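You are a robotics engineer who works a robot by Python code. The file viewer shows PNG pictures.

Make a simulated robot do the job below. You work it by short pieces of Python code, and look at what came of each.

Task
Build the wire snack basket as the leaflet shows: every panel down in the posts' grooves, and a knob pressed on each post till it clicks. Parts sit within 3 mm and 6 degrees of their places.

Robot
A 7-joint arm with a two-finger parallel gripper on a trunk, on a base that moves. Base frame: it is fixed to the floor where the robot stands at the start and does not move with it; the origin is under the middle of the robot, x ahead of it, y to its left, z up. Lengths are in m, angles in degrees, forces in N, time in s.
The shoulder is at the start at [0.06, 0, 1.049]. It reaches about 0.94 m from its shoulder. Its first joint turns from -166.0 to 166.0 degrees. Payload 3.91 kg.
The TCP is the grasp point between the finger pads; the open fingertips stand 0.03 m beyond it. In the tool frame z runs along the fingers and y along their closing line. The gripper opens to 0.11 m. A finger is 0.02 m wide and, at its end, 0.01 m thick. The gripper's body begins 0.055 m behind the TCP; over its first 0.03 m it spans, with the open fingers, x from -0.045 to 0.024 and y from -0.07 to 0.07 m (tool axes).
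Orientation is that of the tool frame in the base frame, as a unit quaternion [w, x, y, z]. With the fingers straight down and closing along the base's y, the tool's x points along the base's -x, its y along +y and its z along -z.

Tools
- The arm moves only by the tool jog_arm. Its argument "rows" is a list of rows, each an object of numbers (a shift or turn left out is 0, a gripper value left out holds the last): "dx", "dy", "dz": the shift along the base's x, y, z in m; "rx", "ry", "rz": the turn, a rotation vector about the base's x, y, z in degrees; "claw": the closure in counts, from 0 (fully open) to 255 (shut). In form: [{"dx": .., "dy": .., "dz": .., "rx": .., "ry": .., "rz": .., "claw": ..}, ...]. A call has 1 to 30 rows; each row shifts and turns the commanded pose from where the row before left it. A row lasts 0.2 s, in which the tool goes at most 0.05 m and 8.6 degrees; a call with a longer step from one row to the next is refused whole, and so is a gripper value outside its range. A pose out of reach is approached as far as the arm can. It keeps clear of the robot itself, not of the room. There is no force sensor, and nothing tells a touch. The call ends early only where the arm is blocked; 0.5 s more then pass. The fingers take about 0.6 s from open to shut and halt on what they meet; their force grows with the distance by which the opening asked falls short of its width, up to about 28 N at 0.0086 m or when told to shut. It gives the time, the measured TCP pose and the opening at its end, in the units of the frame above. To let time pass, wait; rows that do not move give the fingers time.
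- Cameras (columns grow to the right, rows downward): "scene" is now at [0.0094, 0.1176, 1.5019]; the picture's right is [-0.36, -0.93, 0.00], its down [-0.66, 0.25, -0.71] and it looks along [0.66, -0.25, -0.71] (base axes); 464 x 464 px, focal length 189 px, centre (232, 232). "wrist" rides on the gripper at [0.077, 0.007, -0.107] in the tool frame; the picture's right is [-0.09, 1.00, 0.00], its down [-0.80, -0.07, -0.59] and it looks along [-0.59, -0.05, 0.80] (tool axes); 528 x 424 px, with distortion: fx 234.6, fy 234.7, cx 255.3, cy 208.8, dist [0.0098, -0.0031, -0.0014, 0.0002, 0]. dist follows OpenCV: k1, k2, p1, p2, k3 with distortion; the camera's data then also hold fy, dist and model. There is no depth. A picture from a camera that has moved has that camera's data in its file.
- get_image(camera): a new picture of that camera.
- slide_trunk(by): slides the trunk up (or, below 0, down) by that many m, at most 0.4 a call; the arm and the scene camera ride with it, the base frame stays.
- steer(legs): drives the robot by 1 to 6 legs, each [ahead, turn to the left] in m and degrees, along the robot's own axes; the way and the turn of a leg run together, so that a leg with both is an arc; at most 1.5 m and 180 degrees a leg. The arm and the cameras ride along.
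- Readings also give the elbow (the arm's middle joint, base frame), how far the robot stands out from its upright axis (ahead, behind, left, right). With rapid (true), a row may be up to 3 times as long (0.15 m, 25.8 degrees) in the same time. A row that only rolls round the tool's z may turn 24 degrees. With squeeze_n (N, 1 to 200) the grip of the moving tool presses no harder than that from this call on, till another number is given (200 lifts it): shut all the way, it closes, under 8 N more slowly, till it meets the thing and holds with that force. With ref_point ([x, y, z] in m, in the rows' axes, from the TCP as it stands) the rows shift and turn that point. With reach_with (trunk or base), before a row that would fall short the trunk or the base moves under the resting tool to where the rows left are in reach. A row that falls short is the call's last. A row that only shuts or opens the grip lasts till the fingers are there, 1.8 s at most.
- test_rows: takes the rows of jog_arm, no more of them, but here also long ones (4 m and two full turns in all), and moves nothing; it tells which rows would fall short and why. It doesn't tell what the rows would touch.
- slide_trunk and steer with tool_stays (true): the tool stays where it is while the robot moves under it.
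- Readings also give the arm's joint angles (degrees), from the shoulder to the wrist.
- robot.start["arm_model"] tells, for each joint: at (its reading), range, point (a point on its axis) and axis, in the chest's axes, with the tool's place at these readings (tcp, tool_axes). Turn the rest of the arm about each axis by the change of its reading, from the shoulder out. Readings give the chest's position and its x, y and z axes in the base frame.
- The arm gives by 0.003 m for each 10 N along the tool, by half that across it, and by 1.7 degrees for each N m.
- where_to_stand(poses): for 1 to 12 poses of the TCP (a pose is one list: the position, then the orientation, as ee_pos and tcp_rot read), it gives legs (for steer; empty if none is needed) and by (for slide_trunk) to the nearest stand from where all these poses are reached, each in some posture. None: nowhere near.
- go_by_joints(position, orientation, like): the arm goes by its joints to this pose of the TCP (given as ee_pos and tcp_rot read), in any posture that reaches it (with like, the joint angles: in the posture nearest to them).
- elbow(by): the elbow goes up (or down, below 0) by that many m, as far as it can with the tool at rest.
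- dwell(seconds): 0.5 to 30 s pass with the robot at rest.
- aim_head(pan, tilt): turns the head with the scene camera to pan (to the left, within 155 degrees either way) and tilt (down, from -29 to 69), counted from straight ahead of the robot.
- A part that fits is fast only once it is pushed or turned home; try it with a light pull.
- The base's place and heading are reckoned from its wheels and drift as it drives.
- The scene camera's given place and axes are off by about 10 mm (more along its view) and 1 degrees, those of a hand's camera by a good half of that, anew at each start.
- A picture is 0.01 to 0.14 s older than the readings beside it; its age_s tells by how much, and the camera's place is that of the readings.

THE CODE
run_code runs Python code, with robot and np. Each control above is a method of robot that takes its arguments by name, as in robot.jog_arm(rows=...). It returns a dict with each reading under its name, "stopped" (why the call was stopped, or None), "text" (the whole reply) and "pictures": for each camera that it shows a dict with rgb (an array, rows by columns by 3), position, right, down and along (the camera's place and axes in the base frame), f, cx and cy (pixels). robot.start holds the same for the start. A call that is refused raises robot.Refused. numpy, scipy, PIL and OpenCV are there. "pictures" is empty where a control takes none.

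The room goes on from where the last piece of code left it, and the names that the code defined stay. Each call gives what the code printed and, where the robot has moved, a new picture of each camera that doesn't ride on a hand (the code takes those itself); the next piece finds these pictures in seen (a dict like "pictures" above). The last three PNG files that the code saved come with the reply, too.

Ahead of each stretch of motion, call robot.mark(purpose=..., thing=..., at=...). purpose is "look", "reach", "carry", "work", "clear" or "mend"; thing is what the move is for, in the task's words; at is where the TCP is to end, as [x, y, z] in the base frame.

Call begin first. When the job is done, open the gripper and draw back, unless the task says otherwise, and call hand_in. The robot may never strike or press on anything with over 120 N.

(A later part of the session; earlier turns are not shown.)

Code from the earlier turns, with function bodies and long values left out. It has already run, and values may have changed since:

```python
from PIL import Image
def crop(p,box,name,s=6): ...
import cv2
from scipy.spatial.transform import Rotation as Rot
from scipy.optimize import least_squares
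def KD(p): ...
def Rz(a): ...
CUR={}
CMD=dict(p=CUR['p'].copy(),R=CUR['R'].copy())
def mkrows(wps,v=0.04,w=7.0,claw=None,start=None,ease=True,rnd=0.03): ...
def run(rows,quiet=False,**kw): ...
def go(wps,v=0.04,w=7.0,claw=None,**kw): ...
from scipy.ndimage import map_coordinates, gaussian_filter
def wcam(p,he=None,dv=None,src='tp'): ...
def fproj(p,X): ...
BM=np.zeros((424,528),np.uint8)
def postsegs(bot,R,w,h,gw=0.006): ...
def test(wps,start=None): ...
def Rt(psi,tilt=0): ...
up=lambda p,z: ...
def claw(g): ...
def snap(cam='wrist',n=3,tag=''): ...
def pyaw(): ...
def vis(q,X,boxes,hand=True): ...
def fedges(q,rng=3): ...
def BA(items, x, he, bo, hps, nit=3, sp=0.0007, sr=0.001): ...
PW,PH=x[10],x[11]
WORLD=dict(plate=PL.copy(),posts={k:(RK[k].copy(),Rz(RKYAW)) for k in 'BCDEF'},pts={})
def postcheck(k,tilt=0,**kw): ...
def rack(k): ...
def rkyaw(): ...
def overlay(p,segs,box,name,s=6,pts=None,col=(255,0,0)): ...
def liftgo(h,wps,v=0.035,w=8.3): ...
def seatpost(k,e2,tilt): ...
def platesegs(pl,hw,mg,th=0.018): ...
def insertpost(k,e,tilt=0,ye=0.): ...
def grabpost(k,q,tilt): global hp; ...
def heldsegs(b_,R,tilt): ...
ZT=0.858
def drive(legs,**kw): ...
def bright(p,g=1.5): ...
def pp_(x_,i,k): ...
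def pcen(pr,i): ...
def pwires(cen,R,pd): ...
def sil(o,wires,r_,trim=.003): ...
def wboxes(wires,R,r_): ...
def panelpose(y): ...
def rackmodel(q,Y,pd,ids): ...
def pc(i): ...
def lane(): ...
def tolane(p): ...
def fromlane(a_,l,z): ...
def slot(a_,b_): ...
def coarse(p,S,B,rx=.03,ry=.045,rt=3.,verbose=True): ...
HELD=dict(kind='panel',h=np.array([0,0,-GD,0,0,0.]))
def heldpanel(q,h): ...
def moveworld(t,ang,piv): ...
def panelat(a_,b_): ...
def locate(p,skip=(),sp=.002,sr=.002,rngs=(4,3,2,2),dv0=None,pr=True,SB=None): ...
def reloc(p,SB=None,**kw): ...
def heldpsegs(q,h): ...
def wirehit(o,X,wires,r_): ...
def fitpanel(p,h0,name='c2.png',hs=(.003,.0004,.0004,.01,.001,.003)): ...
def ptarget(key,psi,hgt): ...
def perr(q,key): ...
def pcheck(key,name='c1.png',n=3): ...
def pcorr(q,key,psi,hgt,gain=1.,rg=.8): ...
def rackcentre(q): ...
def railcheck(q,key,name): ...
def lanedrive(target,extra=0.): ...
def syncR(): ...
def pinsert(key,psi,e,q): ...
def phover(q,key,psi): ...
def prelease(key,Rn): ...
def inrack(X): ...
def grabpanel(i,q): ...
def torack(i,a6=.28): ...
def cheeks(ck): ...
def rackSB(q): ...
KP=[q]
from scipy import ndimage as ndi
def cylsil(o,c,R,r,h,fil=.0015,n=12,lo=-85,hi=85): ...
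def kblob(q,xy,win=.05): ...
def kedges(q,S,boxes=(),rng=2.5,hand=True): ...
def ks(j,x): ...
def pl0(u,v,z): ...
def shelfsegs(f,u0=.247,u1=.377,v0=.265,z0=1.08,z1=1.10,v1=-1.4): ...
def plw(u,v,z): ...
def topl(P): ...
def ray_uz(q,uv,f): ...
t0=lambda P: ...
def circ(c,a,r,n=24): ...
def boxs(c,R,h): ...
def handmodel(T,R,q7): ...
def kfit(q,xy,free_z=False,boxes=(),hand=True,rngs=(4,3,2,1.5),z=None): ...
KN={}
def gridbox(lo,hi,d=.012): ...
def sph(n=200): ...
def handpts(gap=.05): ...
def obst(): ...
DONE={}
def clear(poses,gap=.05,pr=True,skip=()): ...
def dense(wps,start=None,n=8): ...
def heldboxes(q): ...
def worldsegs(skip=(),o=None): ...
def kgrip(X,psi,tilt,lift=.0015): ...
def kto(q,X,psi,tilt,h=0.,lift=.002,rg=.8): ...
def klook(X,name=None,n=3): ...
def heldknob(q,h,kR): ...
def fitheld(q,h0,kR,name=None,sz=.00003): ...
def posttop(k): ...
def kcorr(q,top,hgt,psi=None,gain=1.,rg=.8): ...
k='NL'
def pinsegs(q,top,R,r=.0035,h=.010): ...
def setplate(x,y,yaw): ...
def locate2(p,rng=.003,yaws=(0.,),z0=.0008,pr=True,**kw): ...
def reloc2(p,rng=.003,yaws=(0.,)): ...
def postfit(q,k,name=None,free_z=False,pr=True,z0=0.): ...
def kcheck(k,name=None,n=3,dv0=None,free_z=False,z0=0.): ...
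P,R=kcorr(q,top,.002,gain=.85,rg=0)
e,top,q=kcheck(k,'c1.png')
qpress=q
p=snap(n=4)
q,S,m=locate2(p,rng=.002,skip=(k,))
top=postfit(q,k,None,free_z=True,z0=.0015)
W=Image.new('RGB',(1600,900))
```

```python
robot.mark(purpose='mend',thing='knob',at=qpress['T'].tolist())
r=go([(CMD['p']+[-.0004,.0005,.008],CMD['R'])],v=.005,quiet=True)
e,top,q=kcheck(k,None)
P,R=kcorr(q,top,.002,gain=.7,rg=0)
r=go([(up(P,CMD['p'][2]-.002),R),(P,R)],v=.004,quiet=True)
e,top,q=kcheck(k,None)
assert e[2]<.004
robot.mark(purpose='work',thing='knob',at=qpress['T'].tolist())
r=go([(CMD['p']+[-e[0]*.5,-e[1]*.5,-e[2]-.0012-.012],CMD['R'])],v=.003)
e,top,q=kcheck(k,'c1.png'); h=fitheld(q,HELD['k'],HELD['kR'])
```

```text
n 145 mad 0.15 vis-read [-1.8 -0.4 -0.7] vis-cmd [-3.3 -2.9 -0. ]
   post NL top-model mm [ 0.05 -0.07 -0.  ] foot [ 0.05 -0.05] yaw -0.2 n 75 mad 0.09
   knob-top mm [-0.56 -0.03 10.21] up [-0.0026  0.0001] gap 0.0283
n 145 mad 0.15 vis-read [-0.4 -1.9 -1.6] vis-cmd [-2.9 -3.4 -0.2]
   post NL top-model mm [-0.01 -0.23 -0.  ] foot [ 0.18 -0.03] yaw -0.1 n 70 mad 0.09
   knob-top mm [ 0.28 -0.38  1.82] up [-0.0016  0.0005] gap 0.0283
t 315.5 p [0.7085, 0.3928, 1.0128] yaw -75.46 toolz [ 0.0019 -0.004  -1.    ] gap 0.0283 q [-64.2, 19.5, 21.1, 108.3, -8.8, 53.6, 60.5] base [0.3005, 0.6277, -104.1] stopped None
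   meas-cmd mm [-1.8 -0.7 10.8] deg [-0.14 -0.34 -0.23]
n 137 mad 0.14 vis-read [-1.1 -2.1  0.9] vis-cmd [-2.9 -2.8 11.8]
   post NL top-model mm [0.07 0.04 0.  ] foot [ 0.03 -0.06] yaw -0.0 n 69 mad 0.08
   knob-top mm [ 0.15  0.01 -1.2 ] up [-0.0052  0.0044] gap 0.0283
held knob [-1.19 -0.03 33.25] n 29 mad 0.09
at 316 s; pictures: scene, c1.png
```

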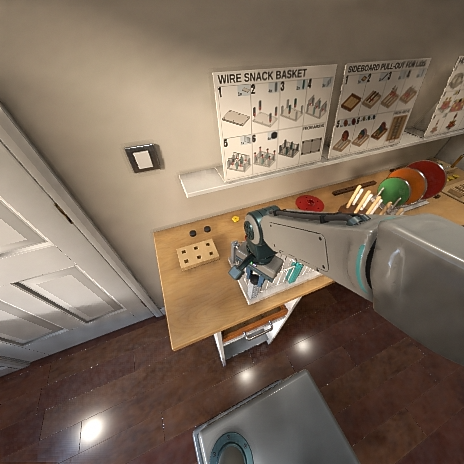

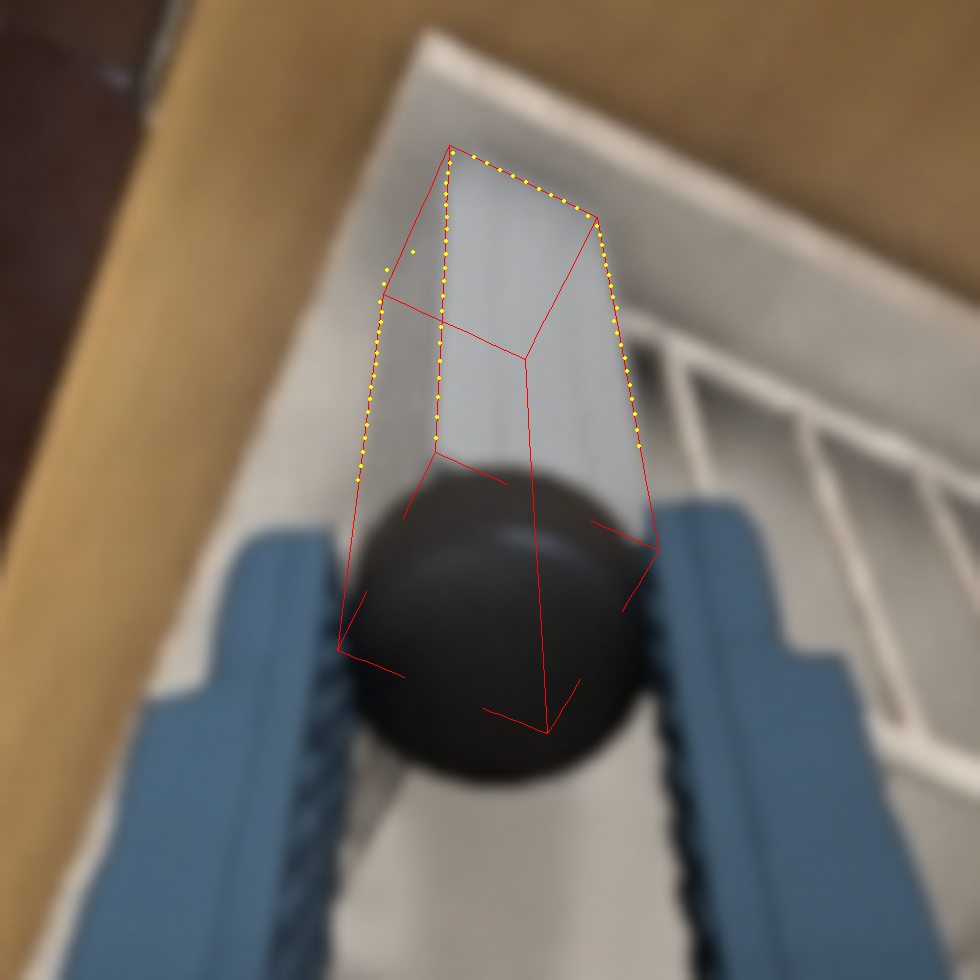

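```python
qpress=q
def pullview(qa,qb,k,name='c1.png'):
    uv=fproj(qa,np.array([posttop(k)]))[0].astype(int); W=Image.new('RGB',(1600,900))
    for j,qq in enumerate((qa,qb)):
        overlay(bright(qq,1.3),postsegs(*WORLD['posts'][k],PW,PH)[0],(uv[0]-40,uv[1]-80,uv[0]+40,uv[1]+10),name,10); W.paste(Image.open(name),(800*j,0))
    W.save(name)
r=go([(CMD['p']+[0,0,.012+.003],CMD['R'])],v=.006)
p=snap(n=4); q,S,m=locate2(p,rng=.002,skip=(k,)); KP.append(q); print('hand rose',((q['T']-qpress['T'])*1000).round(2))
top=postfit(q,k,None,free_z=True,z0=.0015); pullview(qpress,q,k)
```

```text
t 316.7 p [0.7082, 0.3913, 1.0174] yaw -75.46 toolz [-0.0012 -0.0016 -1.    ] gap 0.0283 q [-64.0, 19.2, 21.2, 107.9, -8.4, 54.5, 60.2] base [0.3005, 0.6277, -104.1] stopped None
   meas-cmd mm [-2.1 -2.2  0.4] deg [-0.   -0.16 -0.23]
scores [72, 72, 72, 72, 71, 71, 71, 71, 21]
n 97 mad px 0.13 vis-read mm [ 0.5 -1.7 -2.5] deg [ 0.06 -0.03 -0.06] vis-cmd [-1.6 -3.9 -2.1] sd [0.33 0.27 0.57 1.66 1.77 1.2 ]
hand rose [ 1.3  -1.09  1.11]
   post NL top-model mm [ 0.98 -0.46  2.1 ] foot [ 0.65 -0.18] yaw -0.4 n 74 mad 0.09
at 317 s; pictures: scene, c1.png
```

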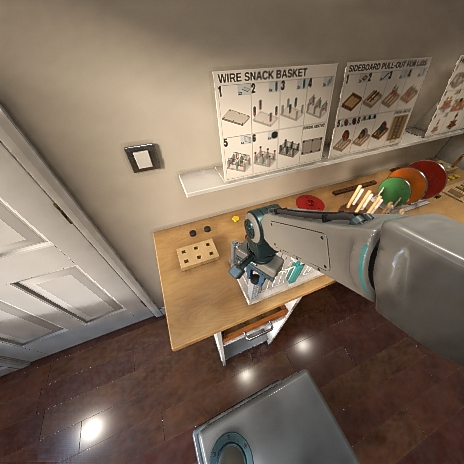

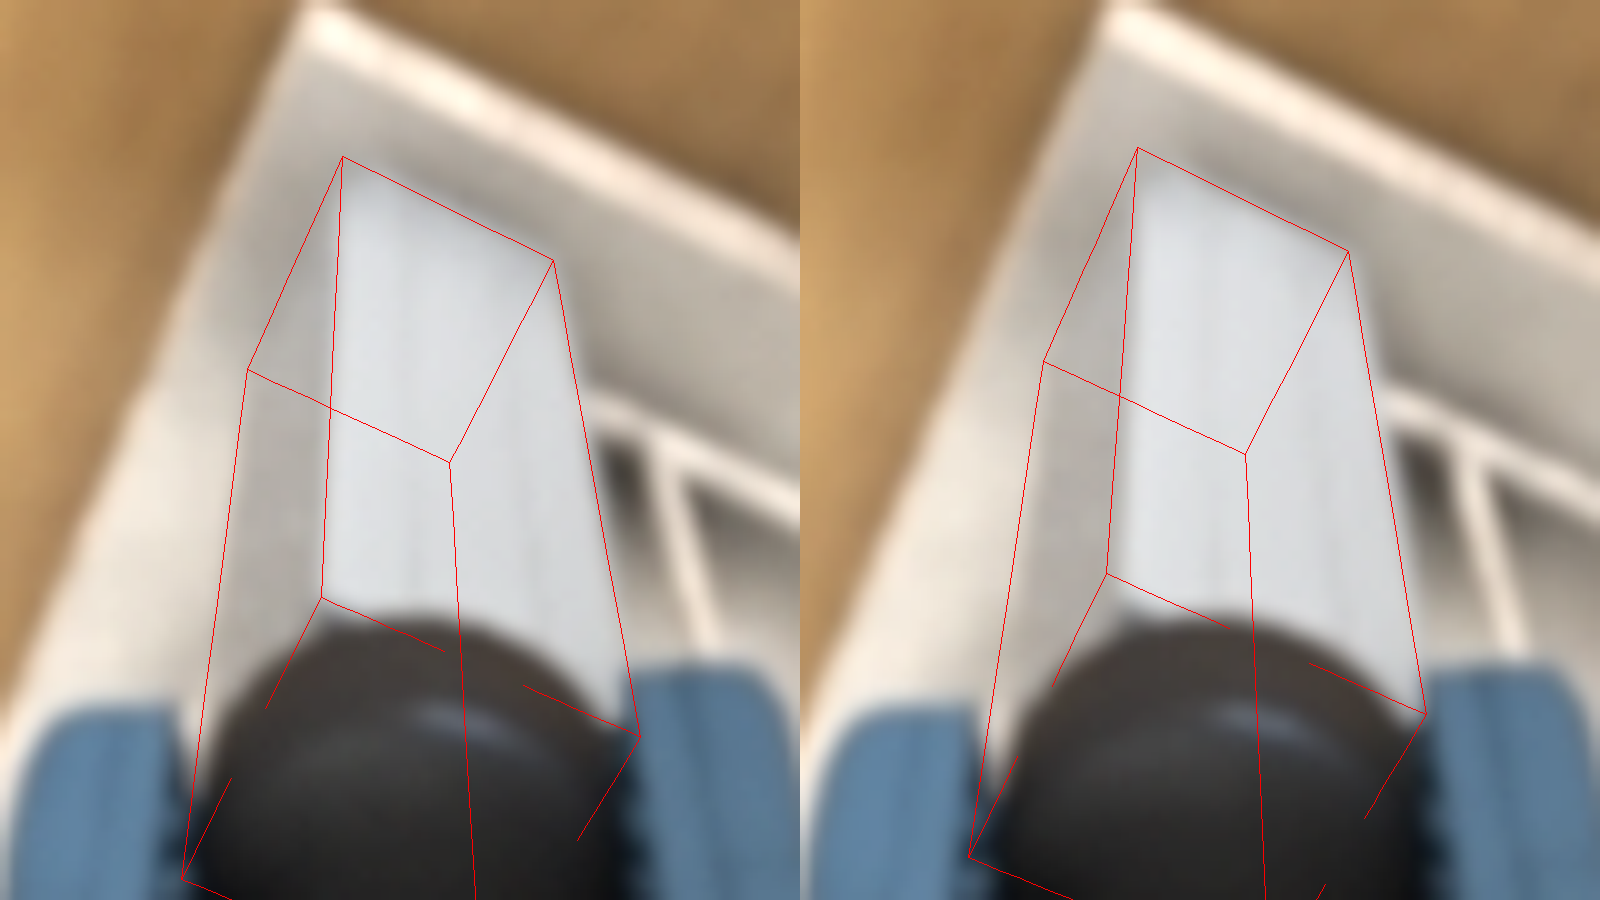

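```python
for i,qq in enumerate(KP[-7:]): print(i,qq['cp'].round(4),qq['T'].round(4),qq['tp'].round(4))
qa=KP[-5]; qb=KP[-1]
A=qa['rgb'].astype(float); B_=qb['rgb'].astype(float); B_*=A[20:240,200:450].mean()/B_[20:240,200:450].mean()
D=np.clip(128+(B_-A)*3,0,255).astype(np.uint8); crop(D,(190,60,440,240),'c1.png',6)
A=qpress['rgb'].astype(float); B_=qb['rgb'].astype(float); B_*=A[20:240,200:450].mean()/B_[20:240,200:450].mean()
D=np.clip(128+(B_-A)*3,0,255).astype(np.uint8); crop(D,(190,60,440,240),'c2.png',6)
```

```text
0 [0.7104 0.3926 1.0166] [0.7075 0.39   1.0162] [0.7081 0.3933 1.0154]
1 [0.7104 0.3928 1.0074] [0.7073 0.3906 1.0138] [0.7095 0.3915 1.0151]
2 [0.7104 0.3928 1.0172] [0.7084 0.3893 1.0172] [0.7081 0.392  1.0183]
3 [0.71   0.3933 1.0252] [0.7067 0.3904 1.0252] [0.7085 0.3908 1.0259]
4 [0.7104 0.3933 1.017 ] [0.7075 0.3899 1.0168] [0.7079 0.3918 1.0184]
5 [0.7103 0.3935 1.002 ] [0.7074 0.3907 1.0137] [0.7085 0.3928 1.0128]
6 [0.7103 0.3935 1.017 ] [0.7087 0.3896 1.0149] [0.7082 0.3913 1.0174]
at 317 s; pictures: c1.png, c2.png
```

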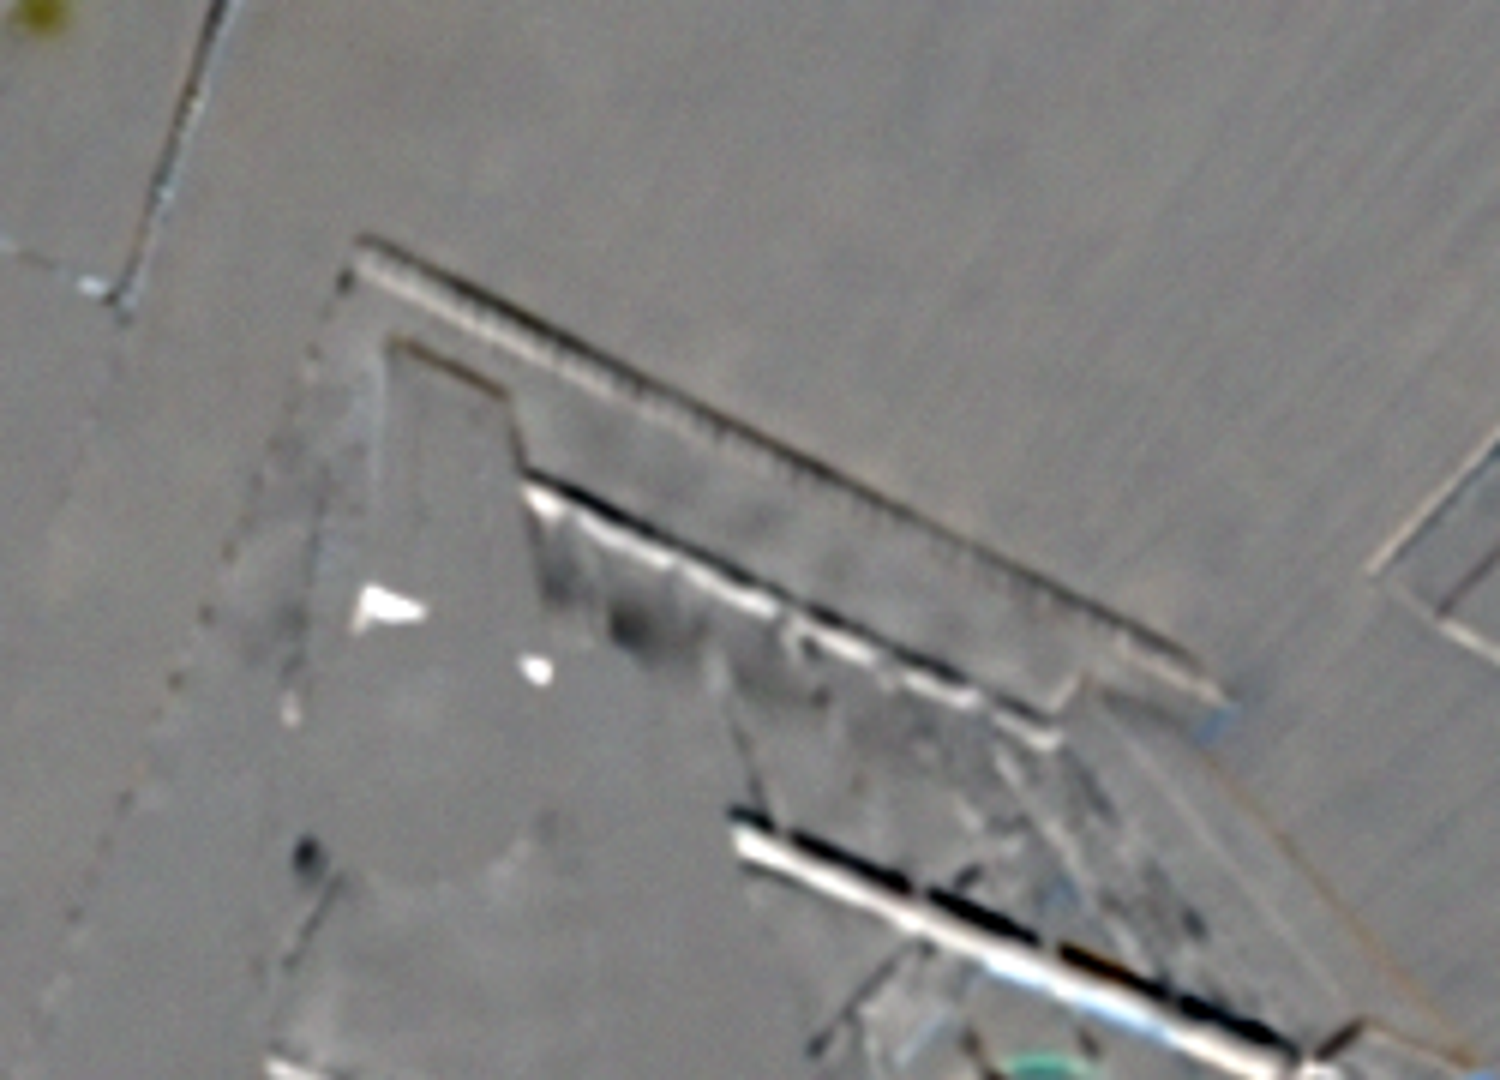

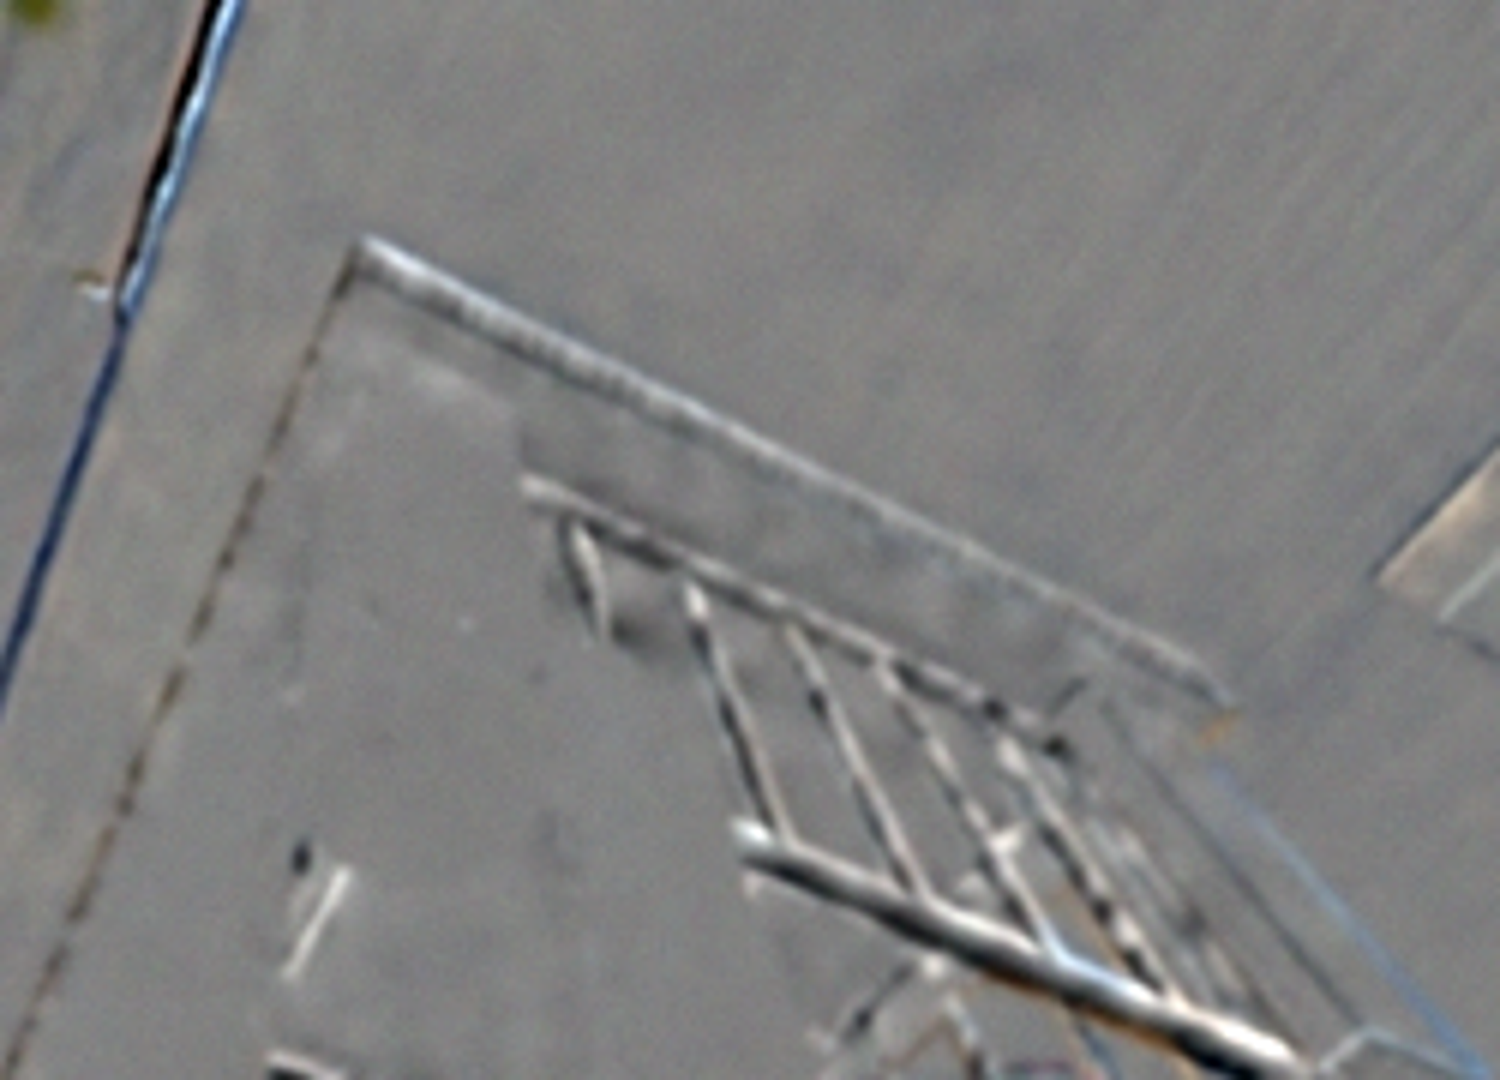

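```python
def align(qa,qb,z,maskf,sig=(1.,6.)):
    """motion of the camera from qa to qb against the plane z, by direct image alignment"""
    hp=lambda im:(lambda g:gaussian_filter(g,sig[0])-gaussian_filter(g,sig[1]))(np.log(im.astype(float).sum(2)+30))
    A=hp(qa['rgb']);B_=hp(qb['rgb']); yy,xx=np.mgrid[8:416:2,8:520:2]; K,Dd=KD(qa)
    n=cv2.undistortPoints(np.c_[xx.ravel(),yy.ravel()].astype(float)[:,None],K,Dd)[:,0]; d=np.c_[n,np.ones(len(n))]@np.array([qa['right'],qa['down'],qa['along']])
    ok=d[:,2]<-.2; X=qa['position']+d*((z-qa['position'][2])/np.where(ok,d[:,2],-1))[:,None]
    U=(X-plw(0,0,0))@Rz(pyaw()); ok&=maskf(U); ok[ok]=vis(qa,X[ok],heldboxes(qa)+[(b[0],b[1],np.array(b[2])+.004) for b in worldsegs()[1]]); ok&=ndi.binary_dilation(BM>0,iterations=10)[yy.ravel(),xx.ravel()]==0
    X=X[ok]; a=A[yy.ravel()[ok],xx.ravel()[ok]]
    def f(y):
        R=Rot.from_rotvec(y[3:]).as_matrix(); uv=fproj(qa,qa['T']+(X-qa['T']-y[:3])@R); return map_coordinates(B_,[uv[:,1],uv[:,0]],order=1,mode='nearest')-a
    so=least_squares(f,np.zeros(6),x_scale=.001,diff_step=None,loss='soft_l1',f_scale=.005,jac=lambda y:np.stack([(f(y+e_*2e-4)-f(y-e_*2e-4))/4e-4 for e_ in np.eye(6)],1))
    return np.r_[so.x[:3]*1000,np.degrees(so.x[3:])].round(2),len(X)
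tab=lambda U:(U[:,0]>-.135)&(U[:,0]<.35)&(U[:,1]>.19)&(U[:,1]<.42)&~((U[:,0]>.09)&(U[:,0]<.24))|((U[:,0]>-.135)&(U[:,0]<-.105)&(U[:,1]<.4))
for a_,b_ in ((-6,-5),(-2,-1),(-5,-1),(-5,-4),(-4,-3)):
    print(a_,b_,'table',align(KP[a_],KP[b_],ZT,tab),'plate-fit',((KP[b_]['T']-KP[a_]['T'])*1000).round(2),'cmd',((KP[b_]['cp']-KP[a_]['cp'])*1000).round(1))
```

```text
-6 -5 table (array([-0.3 , -0.83,  3.17,  0.27,  0.03, -0.07]), 7980) plate-fit [ 1.12 -1.23  3.39] cmd [0.  0.  9.8]
-2 -1 table (array([-0.44, -1.28,  1.84,  0.61,  0.07, -0.04]), 7968) plate-fit [ 1.3  -1.09  1.11] cmd [ 0.  0. 15.]
-5 -1 table (array([ 0.64,  0.53, -0.24, -0.12,  0.24,  0.04]), 7810) plate-fit [ 0.24  0.29 -2.33] cmd [-0.1  0.7 -0.2]
-5 -4 table (array([-2.22, -0.99,  4.61,  0.54, -0.54, -0.03]), 7810) plate-fit [-1.72  1.07  7.98] cmd [-0.4  0.5  8. ]
-4 -3 table (array([ 2.05,  0.94, -5.18, -0.58,  0.5 ,  0.05]), 7613) plate-fit [ 0.81 -0.49 -8.39] cmd [ 0.4  0.  -8.2]
at 317 s; pictures: none, as the robot has not moved
```

```python
KR=.0148
def kpre(X,psi,tilt,back=.03):
    T,R=kgrip(X,psi,tilt); return T-R[:,2]*back,R
X=plw(*KN['K2'],ZT)
for psi_,th in ((0,30),(5,30),(0,33),(-15,30)):
    T,R=kgrip(X,psi_,th); Pp,_=kpre(X,psi_,th)
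    wps=[(CMD['p']+[0,0,.03],CMD['R']),(plw(.06,.235,1.03),Rt(pyaw()+psi_-15,th*.7)),(kpre(X,psi_,th,.085)[0]+Rz(pyaw())@[-.015,0,-.005],R),(Pp,R),(T,R)]
    print(psi_,th,topl(wps[2][0]).round(3)); clear(dense(wps)[8:]); test(wps)
```

```text
0 30 [0.215 0.265 0.959]
[(('finger', 'NL'), (0.018, 2)), (('finger', 'basket'), (0.028, 3)), (('wrist', 'shelf'), (0.028, 31)), (('finger', 'FL'), (0.031, 6)), (('finger', 'rack'), (0.032, 20))]
every row is in reach
5 30 [0.216 0.261 0.959]
[(('finger', 'NL'), (0.018, 2)), (('wrist', 'shelf'), (0.027, 31)), (('finger', 'basket'), (0.028, 3)), (('finger', 'rack'), (0.03, 21)), (('finger', 'FL'), (0.03, 6))]
every row is in reach
0 33 [0.21  0.265 0.956]
[(('finger', 'NL'), (0.018, 2)), (('finger', 'basket'), (0.028, 3)), (('finger', 'rack'), (0.029, 20)), (('finger', 'FL'), (0.031, 6)), (('wrist', 'shelf'), (0.039, 31))]
every row is in reach
-15 30 [0.217 0.279 0.959]
[(('finger', 'NL'), (0.019, 2)), (('finger', 'rack'), (0.026, 21)), (('wrist', 'shelf'), (0.027, 31)), (('finger', 'basket'), (0.029, 3)), (('finger', 'FL'), (0.034, 7))]
every row is in reach
at 317 s; pictures: scene
```

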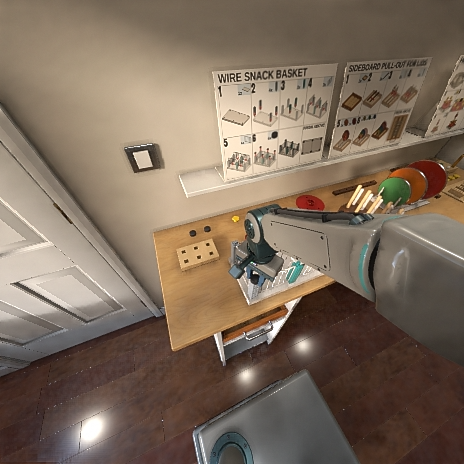

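```python
def krelease(k,wps,at,pull=.003,g=.05,v=.032,thing='knob'):
    r=run([dict(dz=-pull/2-.001),dict(dz=-pull/2-.001),dict(dz=0.)],quiet=True)
    robot.mark(purpose='clear',thing='knob',at=(CMD['p']+[0,0,.034]).tolist())
    r=run([dict(dz=.002,claw=claw(g)),dict(dz=0.)],quiet=True); HELD['kind']=None; DONE[k]=1
    c0=CMD['p']+[0,0,.03]
    if at is not None: robot.mark(purpose='reach',thing=thing,at=np.array(at).tolist())
    return run(mkrows([(c0,CMD['R'])],v=0.015,ease=False)+mkrows(wps,v=v,w=8.3,start=(c0,CMD['R'])))
psi_,th=-5,27; X=plw(*KN['K2'],ZT); T,R=kgrip(X,psi_,th); off=np.array([.003,.0028,0])
wps=[(plw(.06,.235,1.03),Rt(pyaw()+psi_-12,th*.75)),(kpre(X,psi_,th,.085)[0]+Rz(pyaw())@[-.015,0,-.005],R),(kpre(X,psi_,th,.032)[0]+off,R)]
clear(dense([(CMD['p']+[0,0,.027],CMD['R'])]+wps+[(T,R)])[8:]); test(wps+[(T+off,R)])
r=krelease('NL',wps,T)
q,X1,X2=klook(X,'c1.png'); KP.append(q); Image.fromarray(q['rgb']).resize((1056,848)).save('c2.png'); print(topl(X1),topl(X2))
```

```text
[(('finger', 'NL'), (0.016, 2)), (('wrist', 'shelf'), (0.016, 31)), (('flange', 'shelf'), (0.021, 23)), (('body', 'shelf'), (0.026, 19)), (('finger', 'basket'), (0.027, 3))]
every row is in reach
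t 321.9 p [1.0627, 0.4132, 0.9187] yaw -21.21 toolz [ 0.4259 -0.1564 -0.8912] gap 0.0503 q [-84.9, 65.6, 25.3, 45.7, -35.8, 47.4, 26.3] base [0.3005, 0.6277, -104.1] stopped None
   meas-cmd mm [-1.8 -2.  -0.6] deg [ 0.4  -0.13 -0.4 ]
knob in tool (table) [ 6.27  1.98 64.94] (size) [ 6.46  1.99 64.49] dz 0.31 n 30 read-cmd [-1.8 -2.  -0.6]
[0.2844 0.2686 0.858 ] [0.2841 0.2687 0.8583]
at 322 s; pictures: scene, c1.png, c2.png
```

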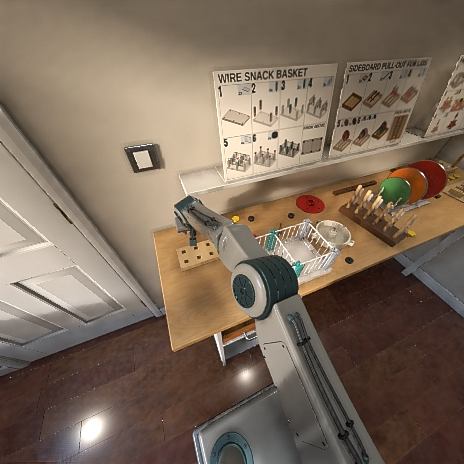

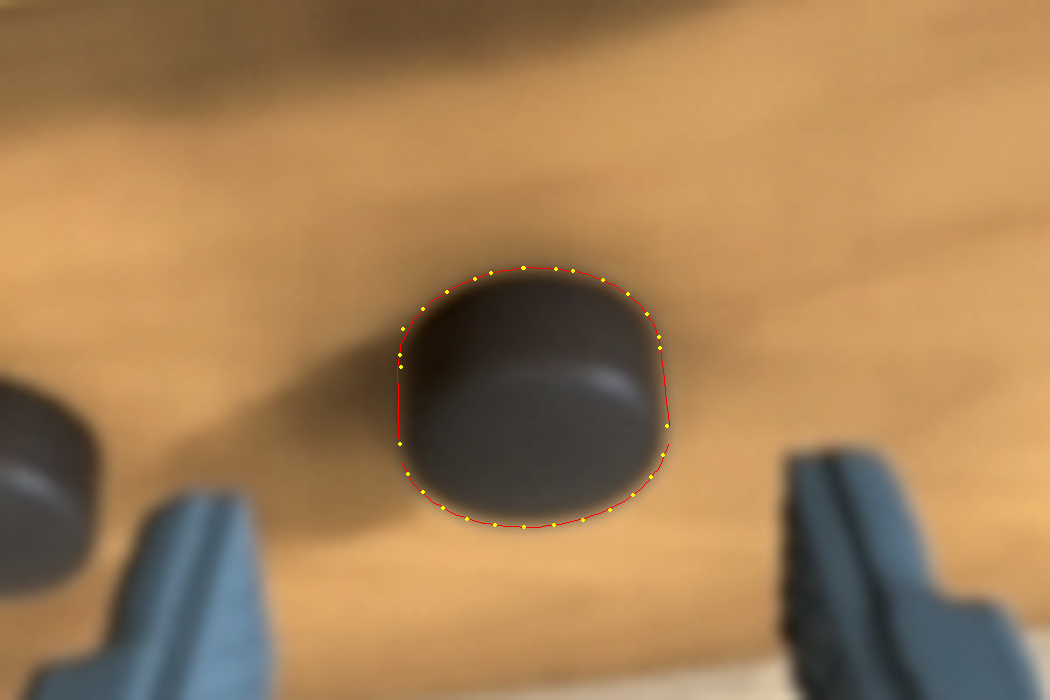

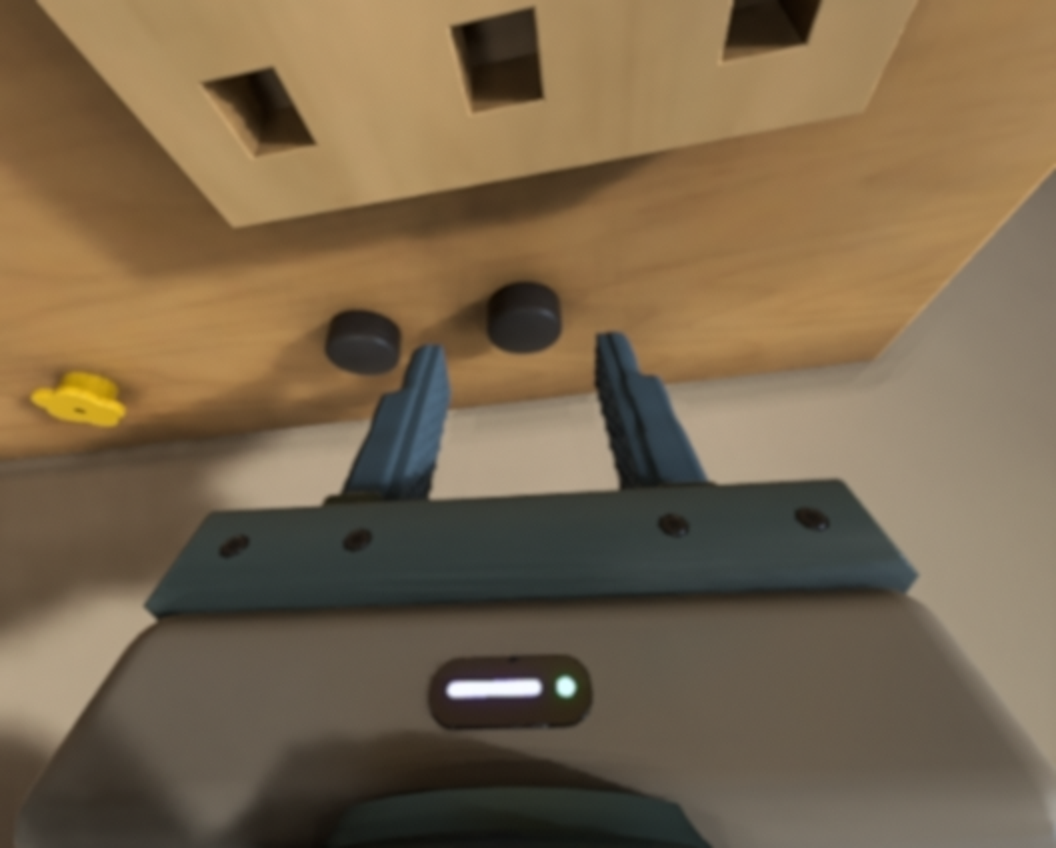

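```python
def kgrab(q,X1,X2,psi_,th,lift=.0013):
    r=go([kto(q,(X1+X2)/2,psi_,th,0.,lift=lift,rg=.7)],v=.012,quiet=True)
    q,X1,X2=klook(X1,'c1.png',n=4); KP.append(q); ho=q['TR'].T@((X1*.3+X2*.7)-q['T']); kR=q['TR'].T.copy()
    print('   low corner above table',round(float((q['TR']@(np.array([.01,0,.03])-ho))[2]*1000),2))
    r=run([dict(claw=255)],quiet=True); print('   gap',CUR['gap'],CUR['r']['stopped']); assert .027<CUR['gap']<.030
    p=snap(n=4); q=wcam(p); KP.append(q); h=fitheld(q,ho*[1,0,1],kR,'c2.png'); HELD.update(kind='knob',k=h.copy(),kR=kR); return q
q=kgrab(q,X1,X2,psi_,th)
```

```text
knob in tool (table) [ 4.94 -0.39 35.96] (size) [ 5.62 -0.36 34.63] dz 0.88 n 36 read-cmd [-3.1 -0.2  1. ]
   low corner above table 2.4
   gap 0.0284 None
held knob [ 5.43  0.02 35.02] n 30 mad 0.18
at 324 s; pictures: scene, c1.png, c2.png
```

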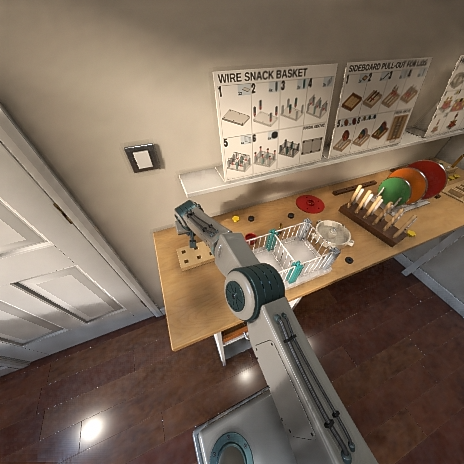

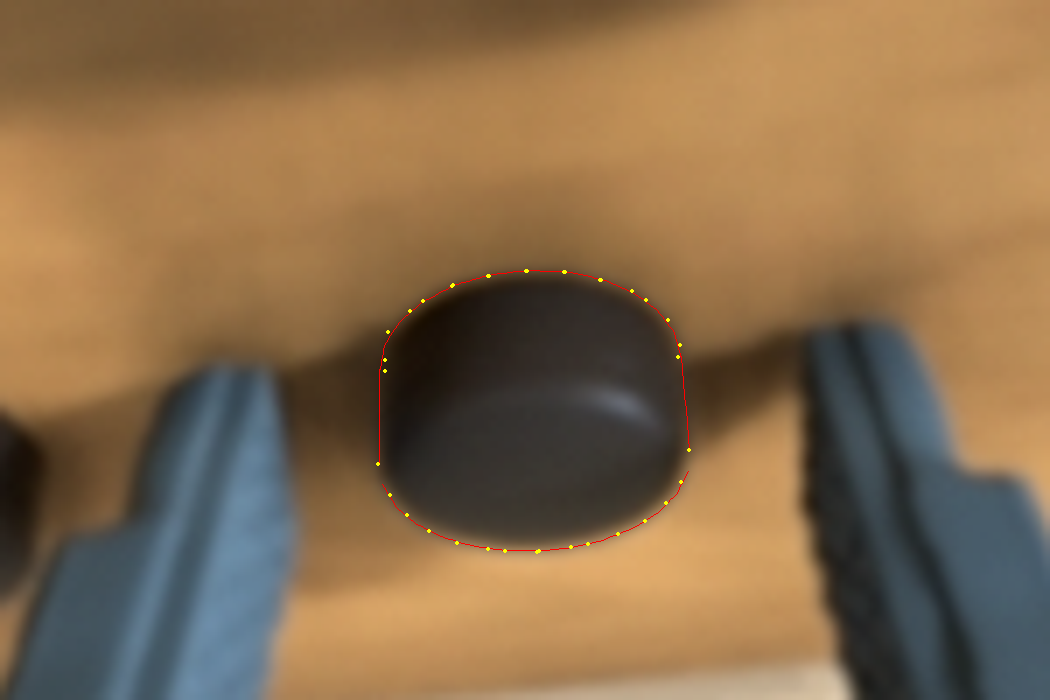

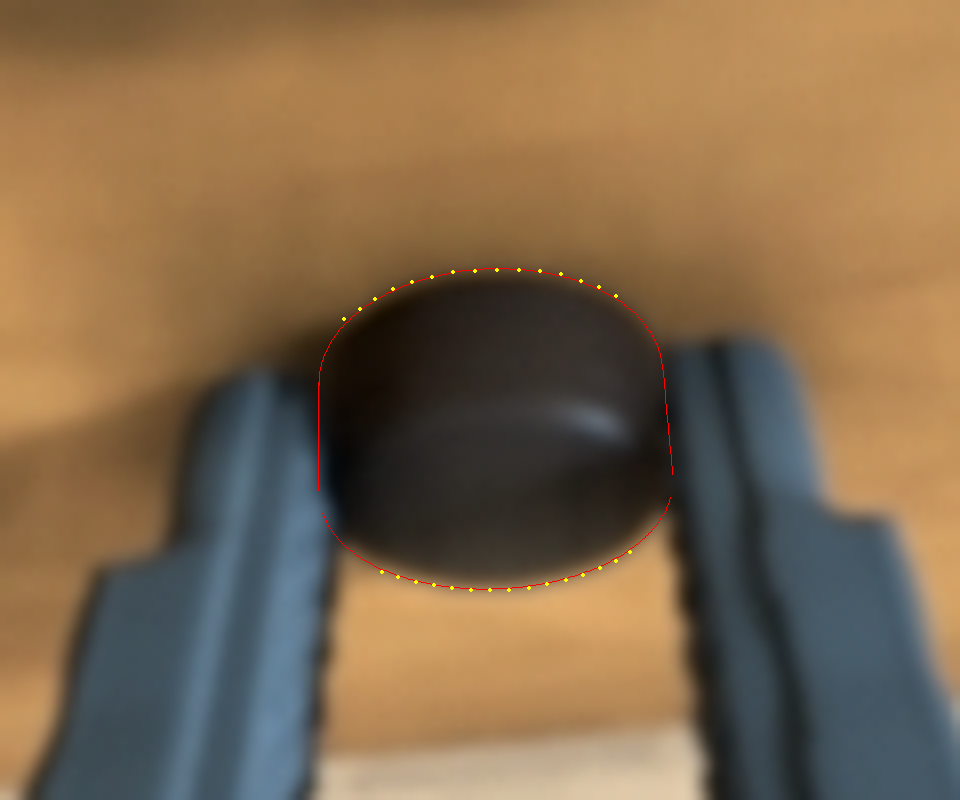

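```python
k='FL'; P,R=kcorr(q,posttop(k),.014,psi=-25)
robot.mark(purpose='carry',thing='knob',at=(P-[0,0,.014]).tolist())
Rp_=Rz(pyaw()); c=CMD['p']
wps=[(c+Rp_@[-.008,0,.02],CMD['R']),(c+Rp_@[-.06,-.005,.075],CMD['R']),(P+Rp_@[.04,.045,.018],Rz(6)@R),(P+[0,0,.014],R),(P,R)]
clear(dense(wps),gap=.03); test(wps)
r=go(wps,v=.028)
e,top,q=kcheck(k,'c1.png'); h=fitheld(q,HELD['k'],HELD['kR']); overlay(q,worldsegs()[0],(0,0,528,300),'c2.png',3)
```

```text
[(('finger', 'FL'), (0.005, 39)), (('wrist', 'shelf'), (0.015, 1)), (('finger', 'basket'), (0.016, 39)), (('flange', 'shelf'), (0.019, 7)), (('body', 'shelf'), (0.027, 12))]
every row is in reach
t 327.0 p [0.8451, 0.3555, 1.0281] yaw -45.68 toolz [ 0.3148 -0.329  -0.8903] gap 0.0284 q [-75.7, 27.4, 16.2, 96.8, -35.3, 37.9, 54.8] base [0.3005, 0.6277, -104.1] stopped None
   meas-cmd mm [-2.2 -2.  -0.2] deg [-0.   -0.03 -0.44]
n 283 mad 0.31 vis-read [-0.7 -2.1 -2. ] vis-cmd [-3.  -4.  -2.2]
   post FL top-model mm [0.14 0.2  0.01] foot [-0.12 -0.16] yaw -0.2 n 150 mad 0.26
   knob-top mm [-0.59 -3.7  10.76] up [-0.      0.0032] gap 0.0284
held knob [ 4.98 -0.05 35.25] n 28 mad 0.23
at 327 s; pictures: scene, c1.png, c2.png
```

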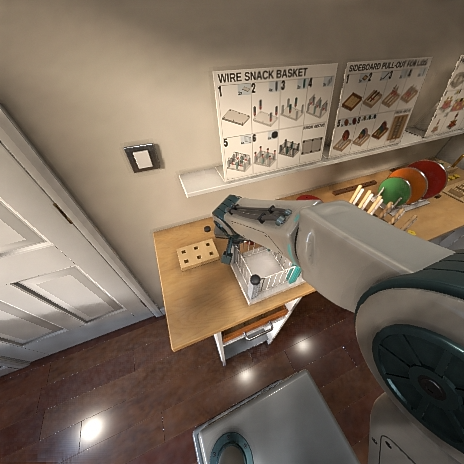

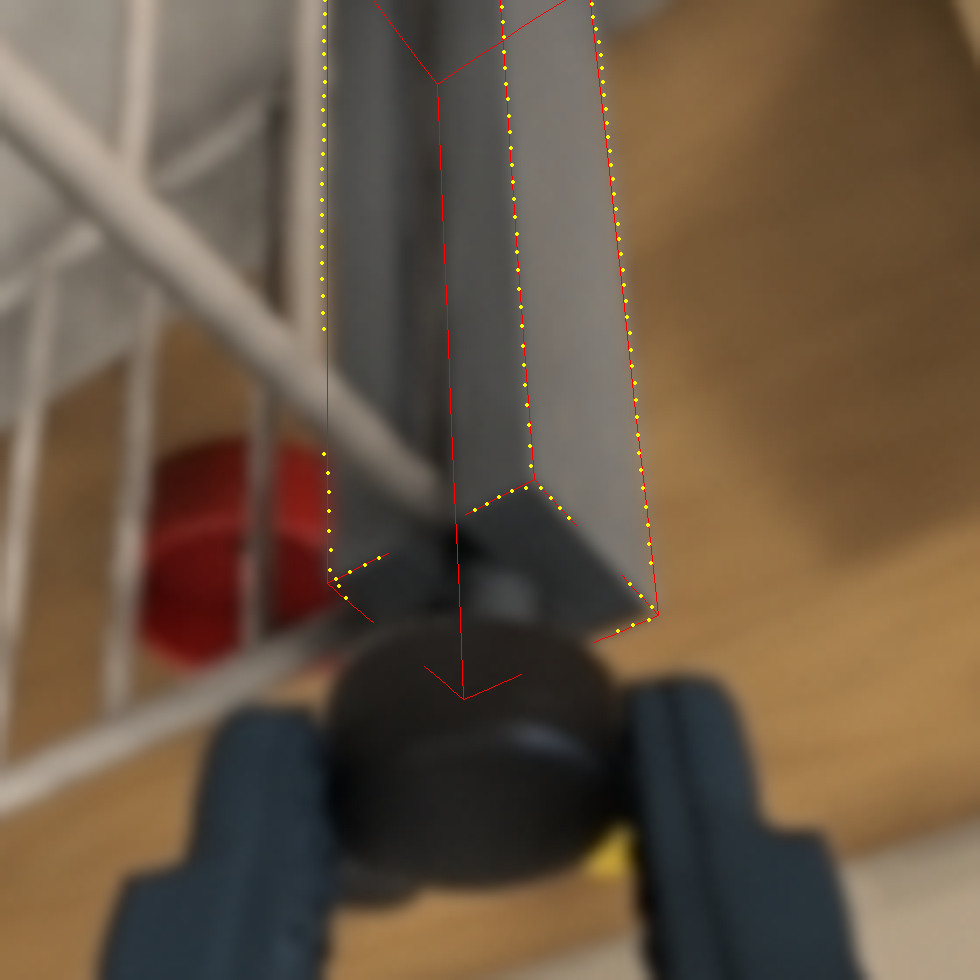

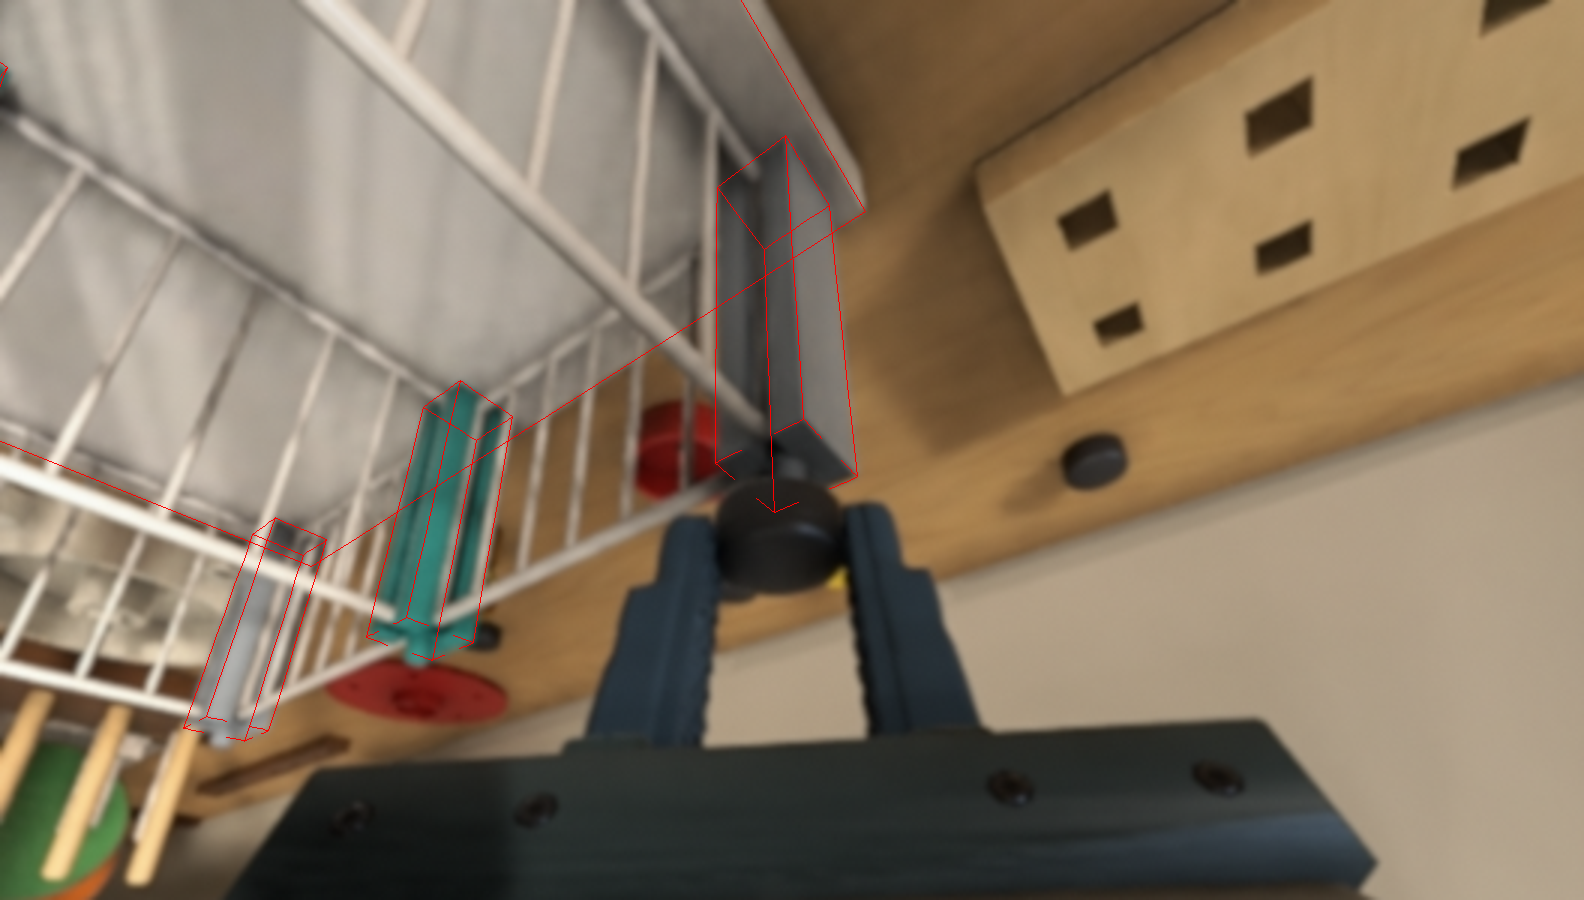

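```python
def kalign(k,e,top,q,tol=.0008):
    for it in range(2):
        if np.hypot(e[0],e[1])<tol: break
        r=go([kcorr(q,top,min(e[2],.0105),gain=.9,rg=0)],v=.006,quiet=True); e,top,q=kcheck(k,None)
    P,R=kcorr(q,top,.002,gain=.7,rg=0)
    r=go([(up(P,CMD['p'][2]-.0015),R),(P,R)],v=.004,quiet=True)
    return kcheck(k,'c1.png')
e,top,q=kalign(k,e,top,q); h=fitheld(q,HELD['k'],HELD['kR'])
```

```text
n 276 mad 0.27 vis-read [-2.  -1.3 -1.9] vis-cmd [-3.3 -3.2 -1.4]
   post FL top-model mm [ 0.29  0.14 -0.01] foot [ 0.06 -0.2 ] yaw 0.1 n 137 mad 0.18
   knob-top mm [-0.59  0.49 11.25] up [0.0011 0.0053] gap 0.0284
n 270 mad 0.36 vis-read [-3.5 -2.1 -1.2] vis-cmd [-3.1 -2.3 -1.3]
   post FL top-model mm [0.03 0.59 0.02] foot [-0.06 -0.33] yaw -0.1 n 129 mad 0.21
   knob-top mm [0.33 0.56 2.1 ] up [-0.0001  0.0051] gap 0.0284
held knob [ 5.14  0.27 35.16] n 18 mad 0.11
at 329 s; pictures: scene, c1.png
```

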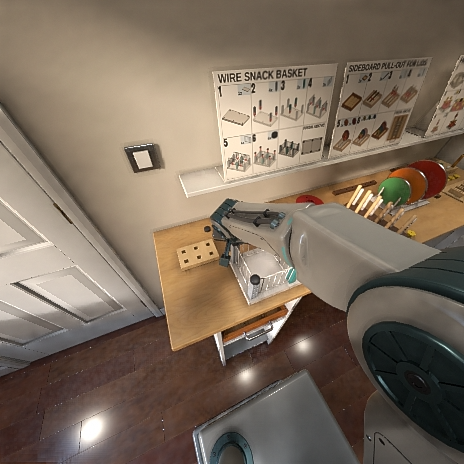

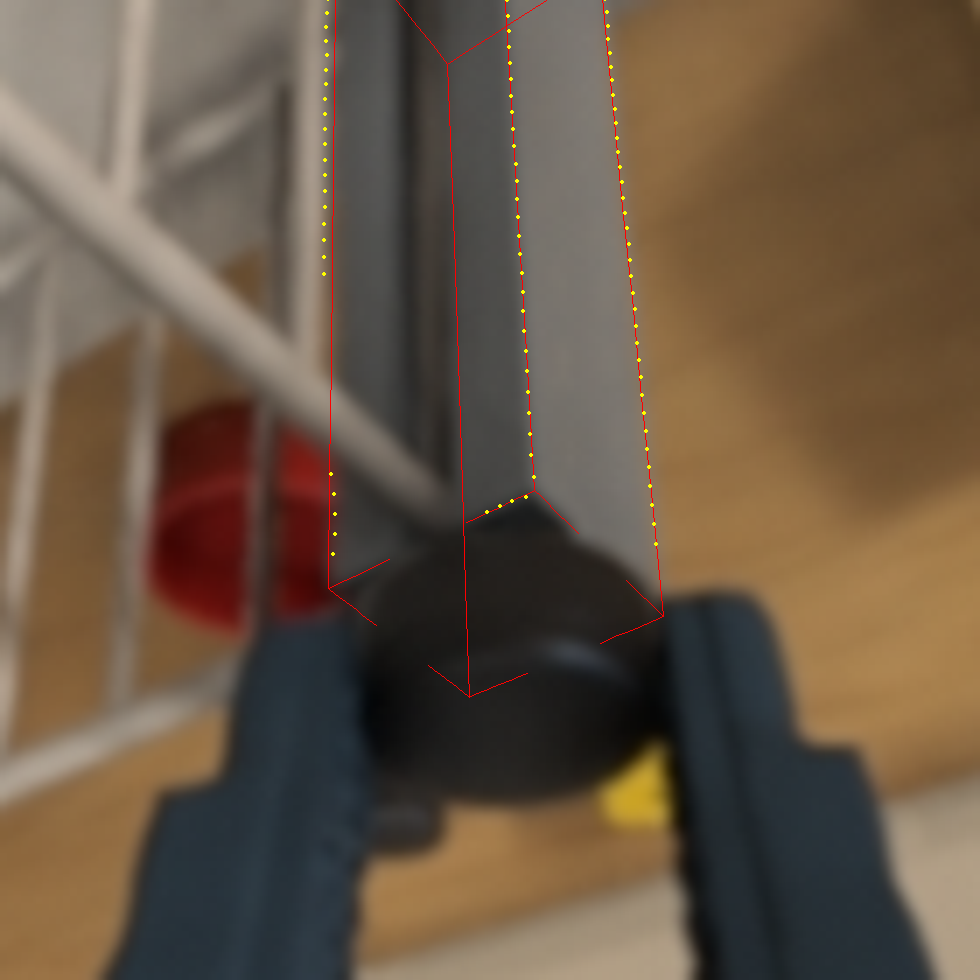

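```python
def kpress(k,e,q,F=44.,seat=-.0003):
    z=q['TR'][:,2]; f=np.array([0,0,-F]); dfl=.0003*(f@z)*z+.00015*(f-(f@z)*z)
    robot.mark(purpose='work',thing='knob',at=(q['T']-[0,0,e[2]]).tolist())
    P0=CMD['p']+[-e[0]*.4,-e[1]*.4,seat-e[2]]; z0=(q['T']-CMD['p'])[2]
    r=go([(P0,CMD['R']),(P0+dfl,CMD['R'])],v=.0035,quiet=True)
    e,top,q=kcheck(k,None); give=(q['T']-CMD['p'])[2]-z0; print('   give mm %.1f -> %.0f N'%(give*1000,give/-dfl[2]*F),r['stopped']); h=fitheld(q,HELD['k'],HELD['kR'])
    return e,q,P0+[0,0,give+dfl[2]]
def kpull(k,qpress,P0,pull=.003):
    r=go([(P0,CMD['R']),(P0+[0,0,pull],CMD['R'])],v=.006,quiet=True)
    p=snap(n=4); q,S,m=locate2(p,rng=.002,skip=(k,),pr=False); KP.append(q); print('hand rose',((q['T']-qpress['T'])*1000).round(2),'read',((q['tp']-qpress['tp'])*1000).round(1),'vis-cmd',((q['T']-CMD['p'])*1000).round(1))
    pullview(qpress,q,k,'c1.png')
    A=qpress['rgb'].astype(float); B_=q['rgb'].astype(float); B_*=A[20:240,100:450].mean()/B_[20:240,100:450].mean()
    crop(np.clip(128+(B_-A)*3,0,255).astype(np.uint8),(100,0,440,240),'c2.png',4); return q
e,qpress,P0=kpress(k,e,q)
if e[2]<.001: q=kpull(k,qpress,P0)
```

```text
n 271 mad 0.30 vis-read [-2.2 -1.3 -1.3] vis-cmd [-4.9 -1.3  9.5]
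   post FL top-model mm [-0.23  0.45  0.03] foot [-0.03 -0.22] yaw -0.2 n 120 mad 0.21
   knob-top mm [ 0.87 -0.72 -1.12] up [-0.0109  0.0131] gap 0.0284
   give mm 10.9 -> 40 N None
held knob [ 5.16  0.16 35.15] n 29 mad 0.22
hand rose [0.13 0.15 2.49] read [-0.9 -0.3  2.8] vis-cmd [-3.  -3.1 -1.8]
at 331 s; pictures: scene, c1.png, c2.png
```

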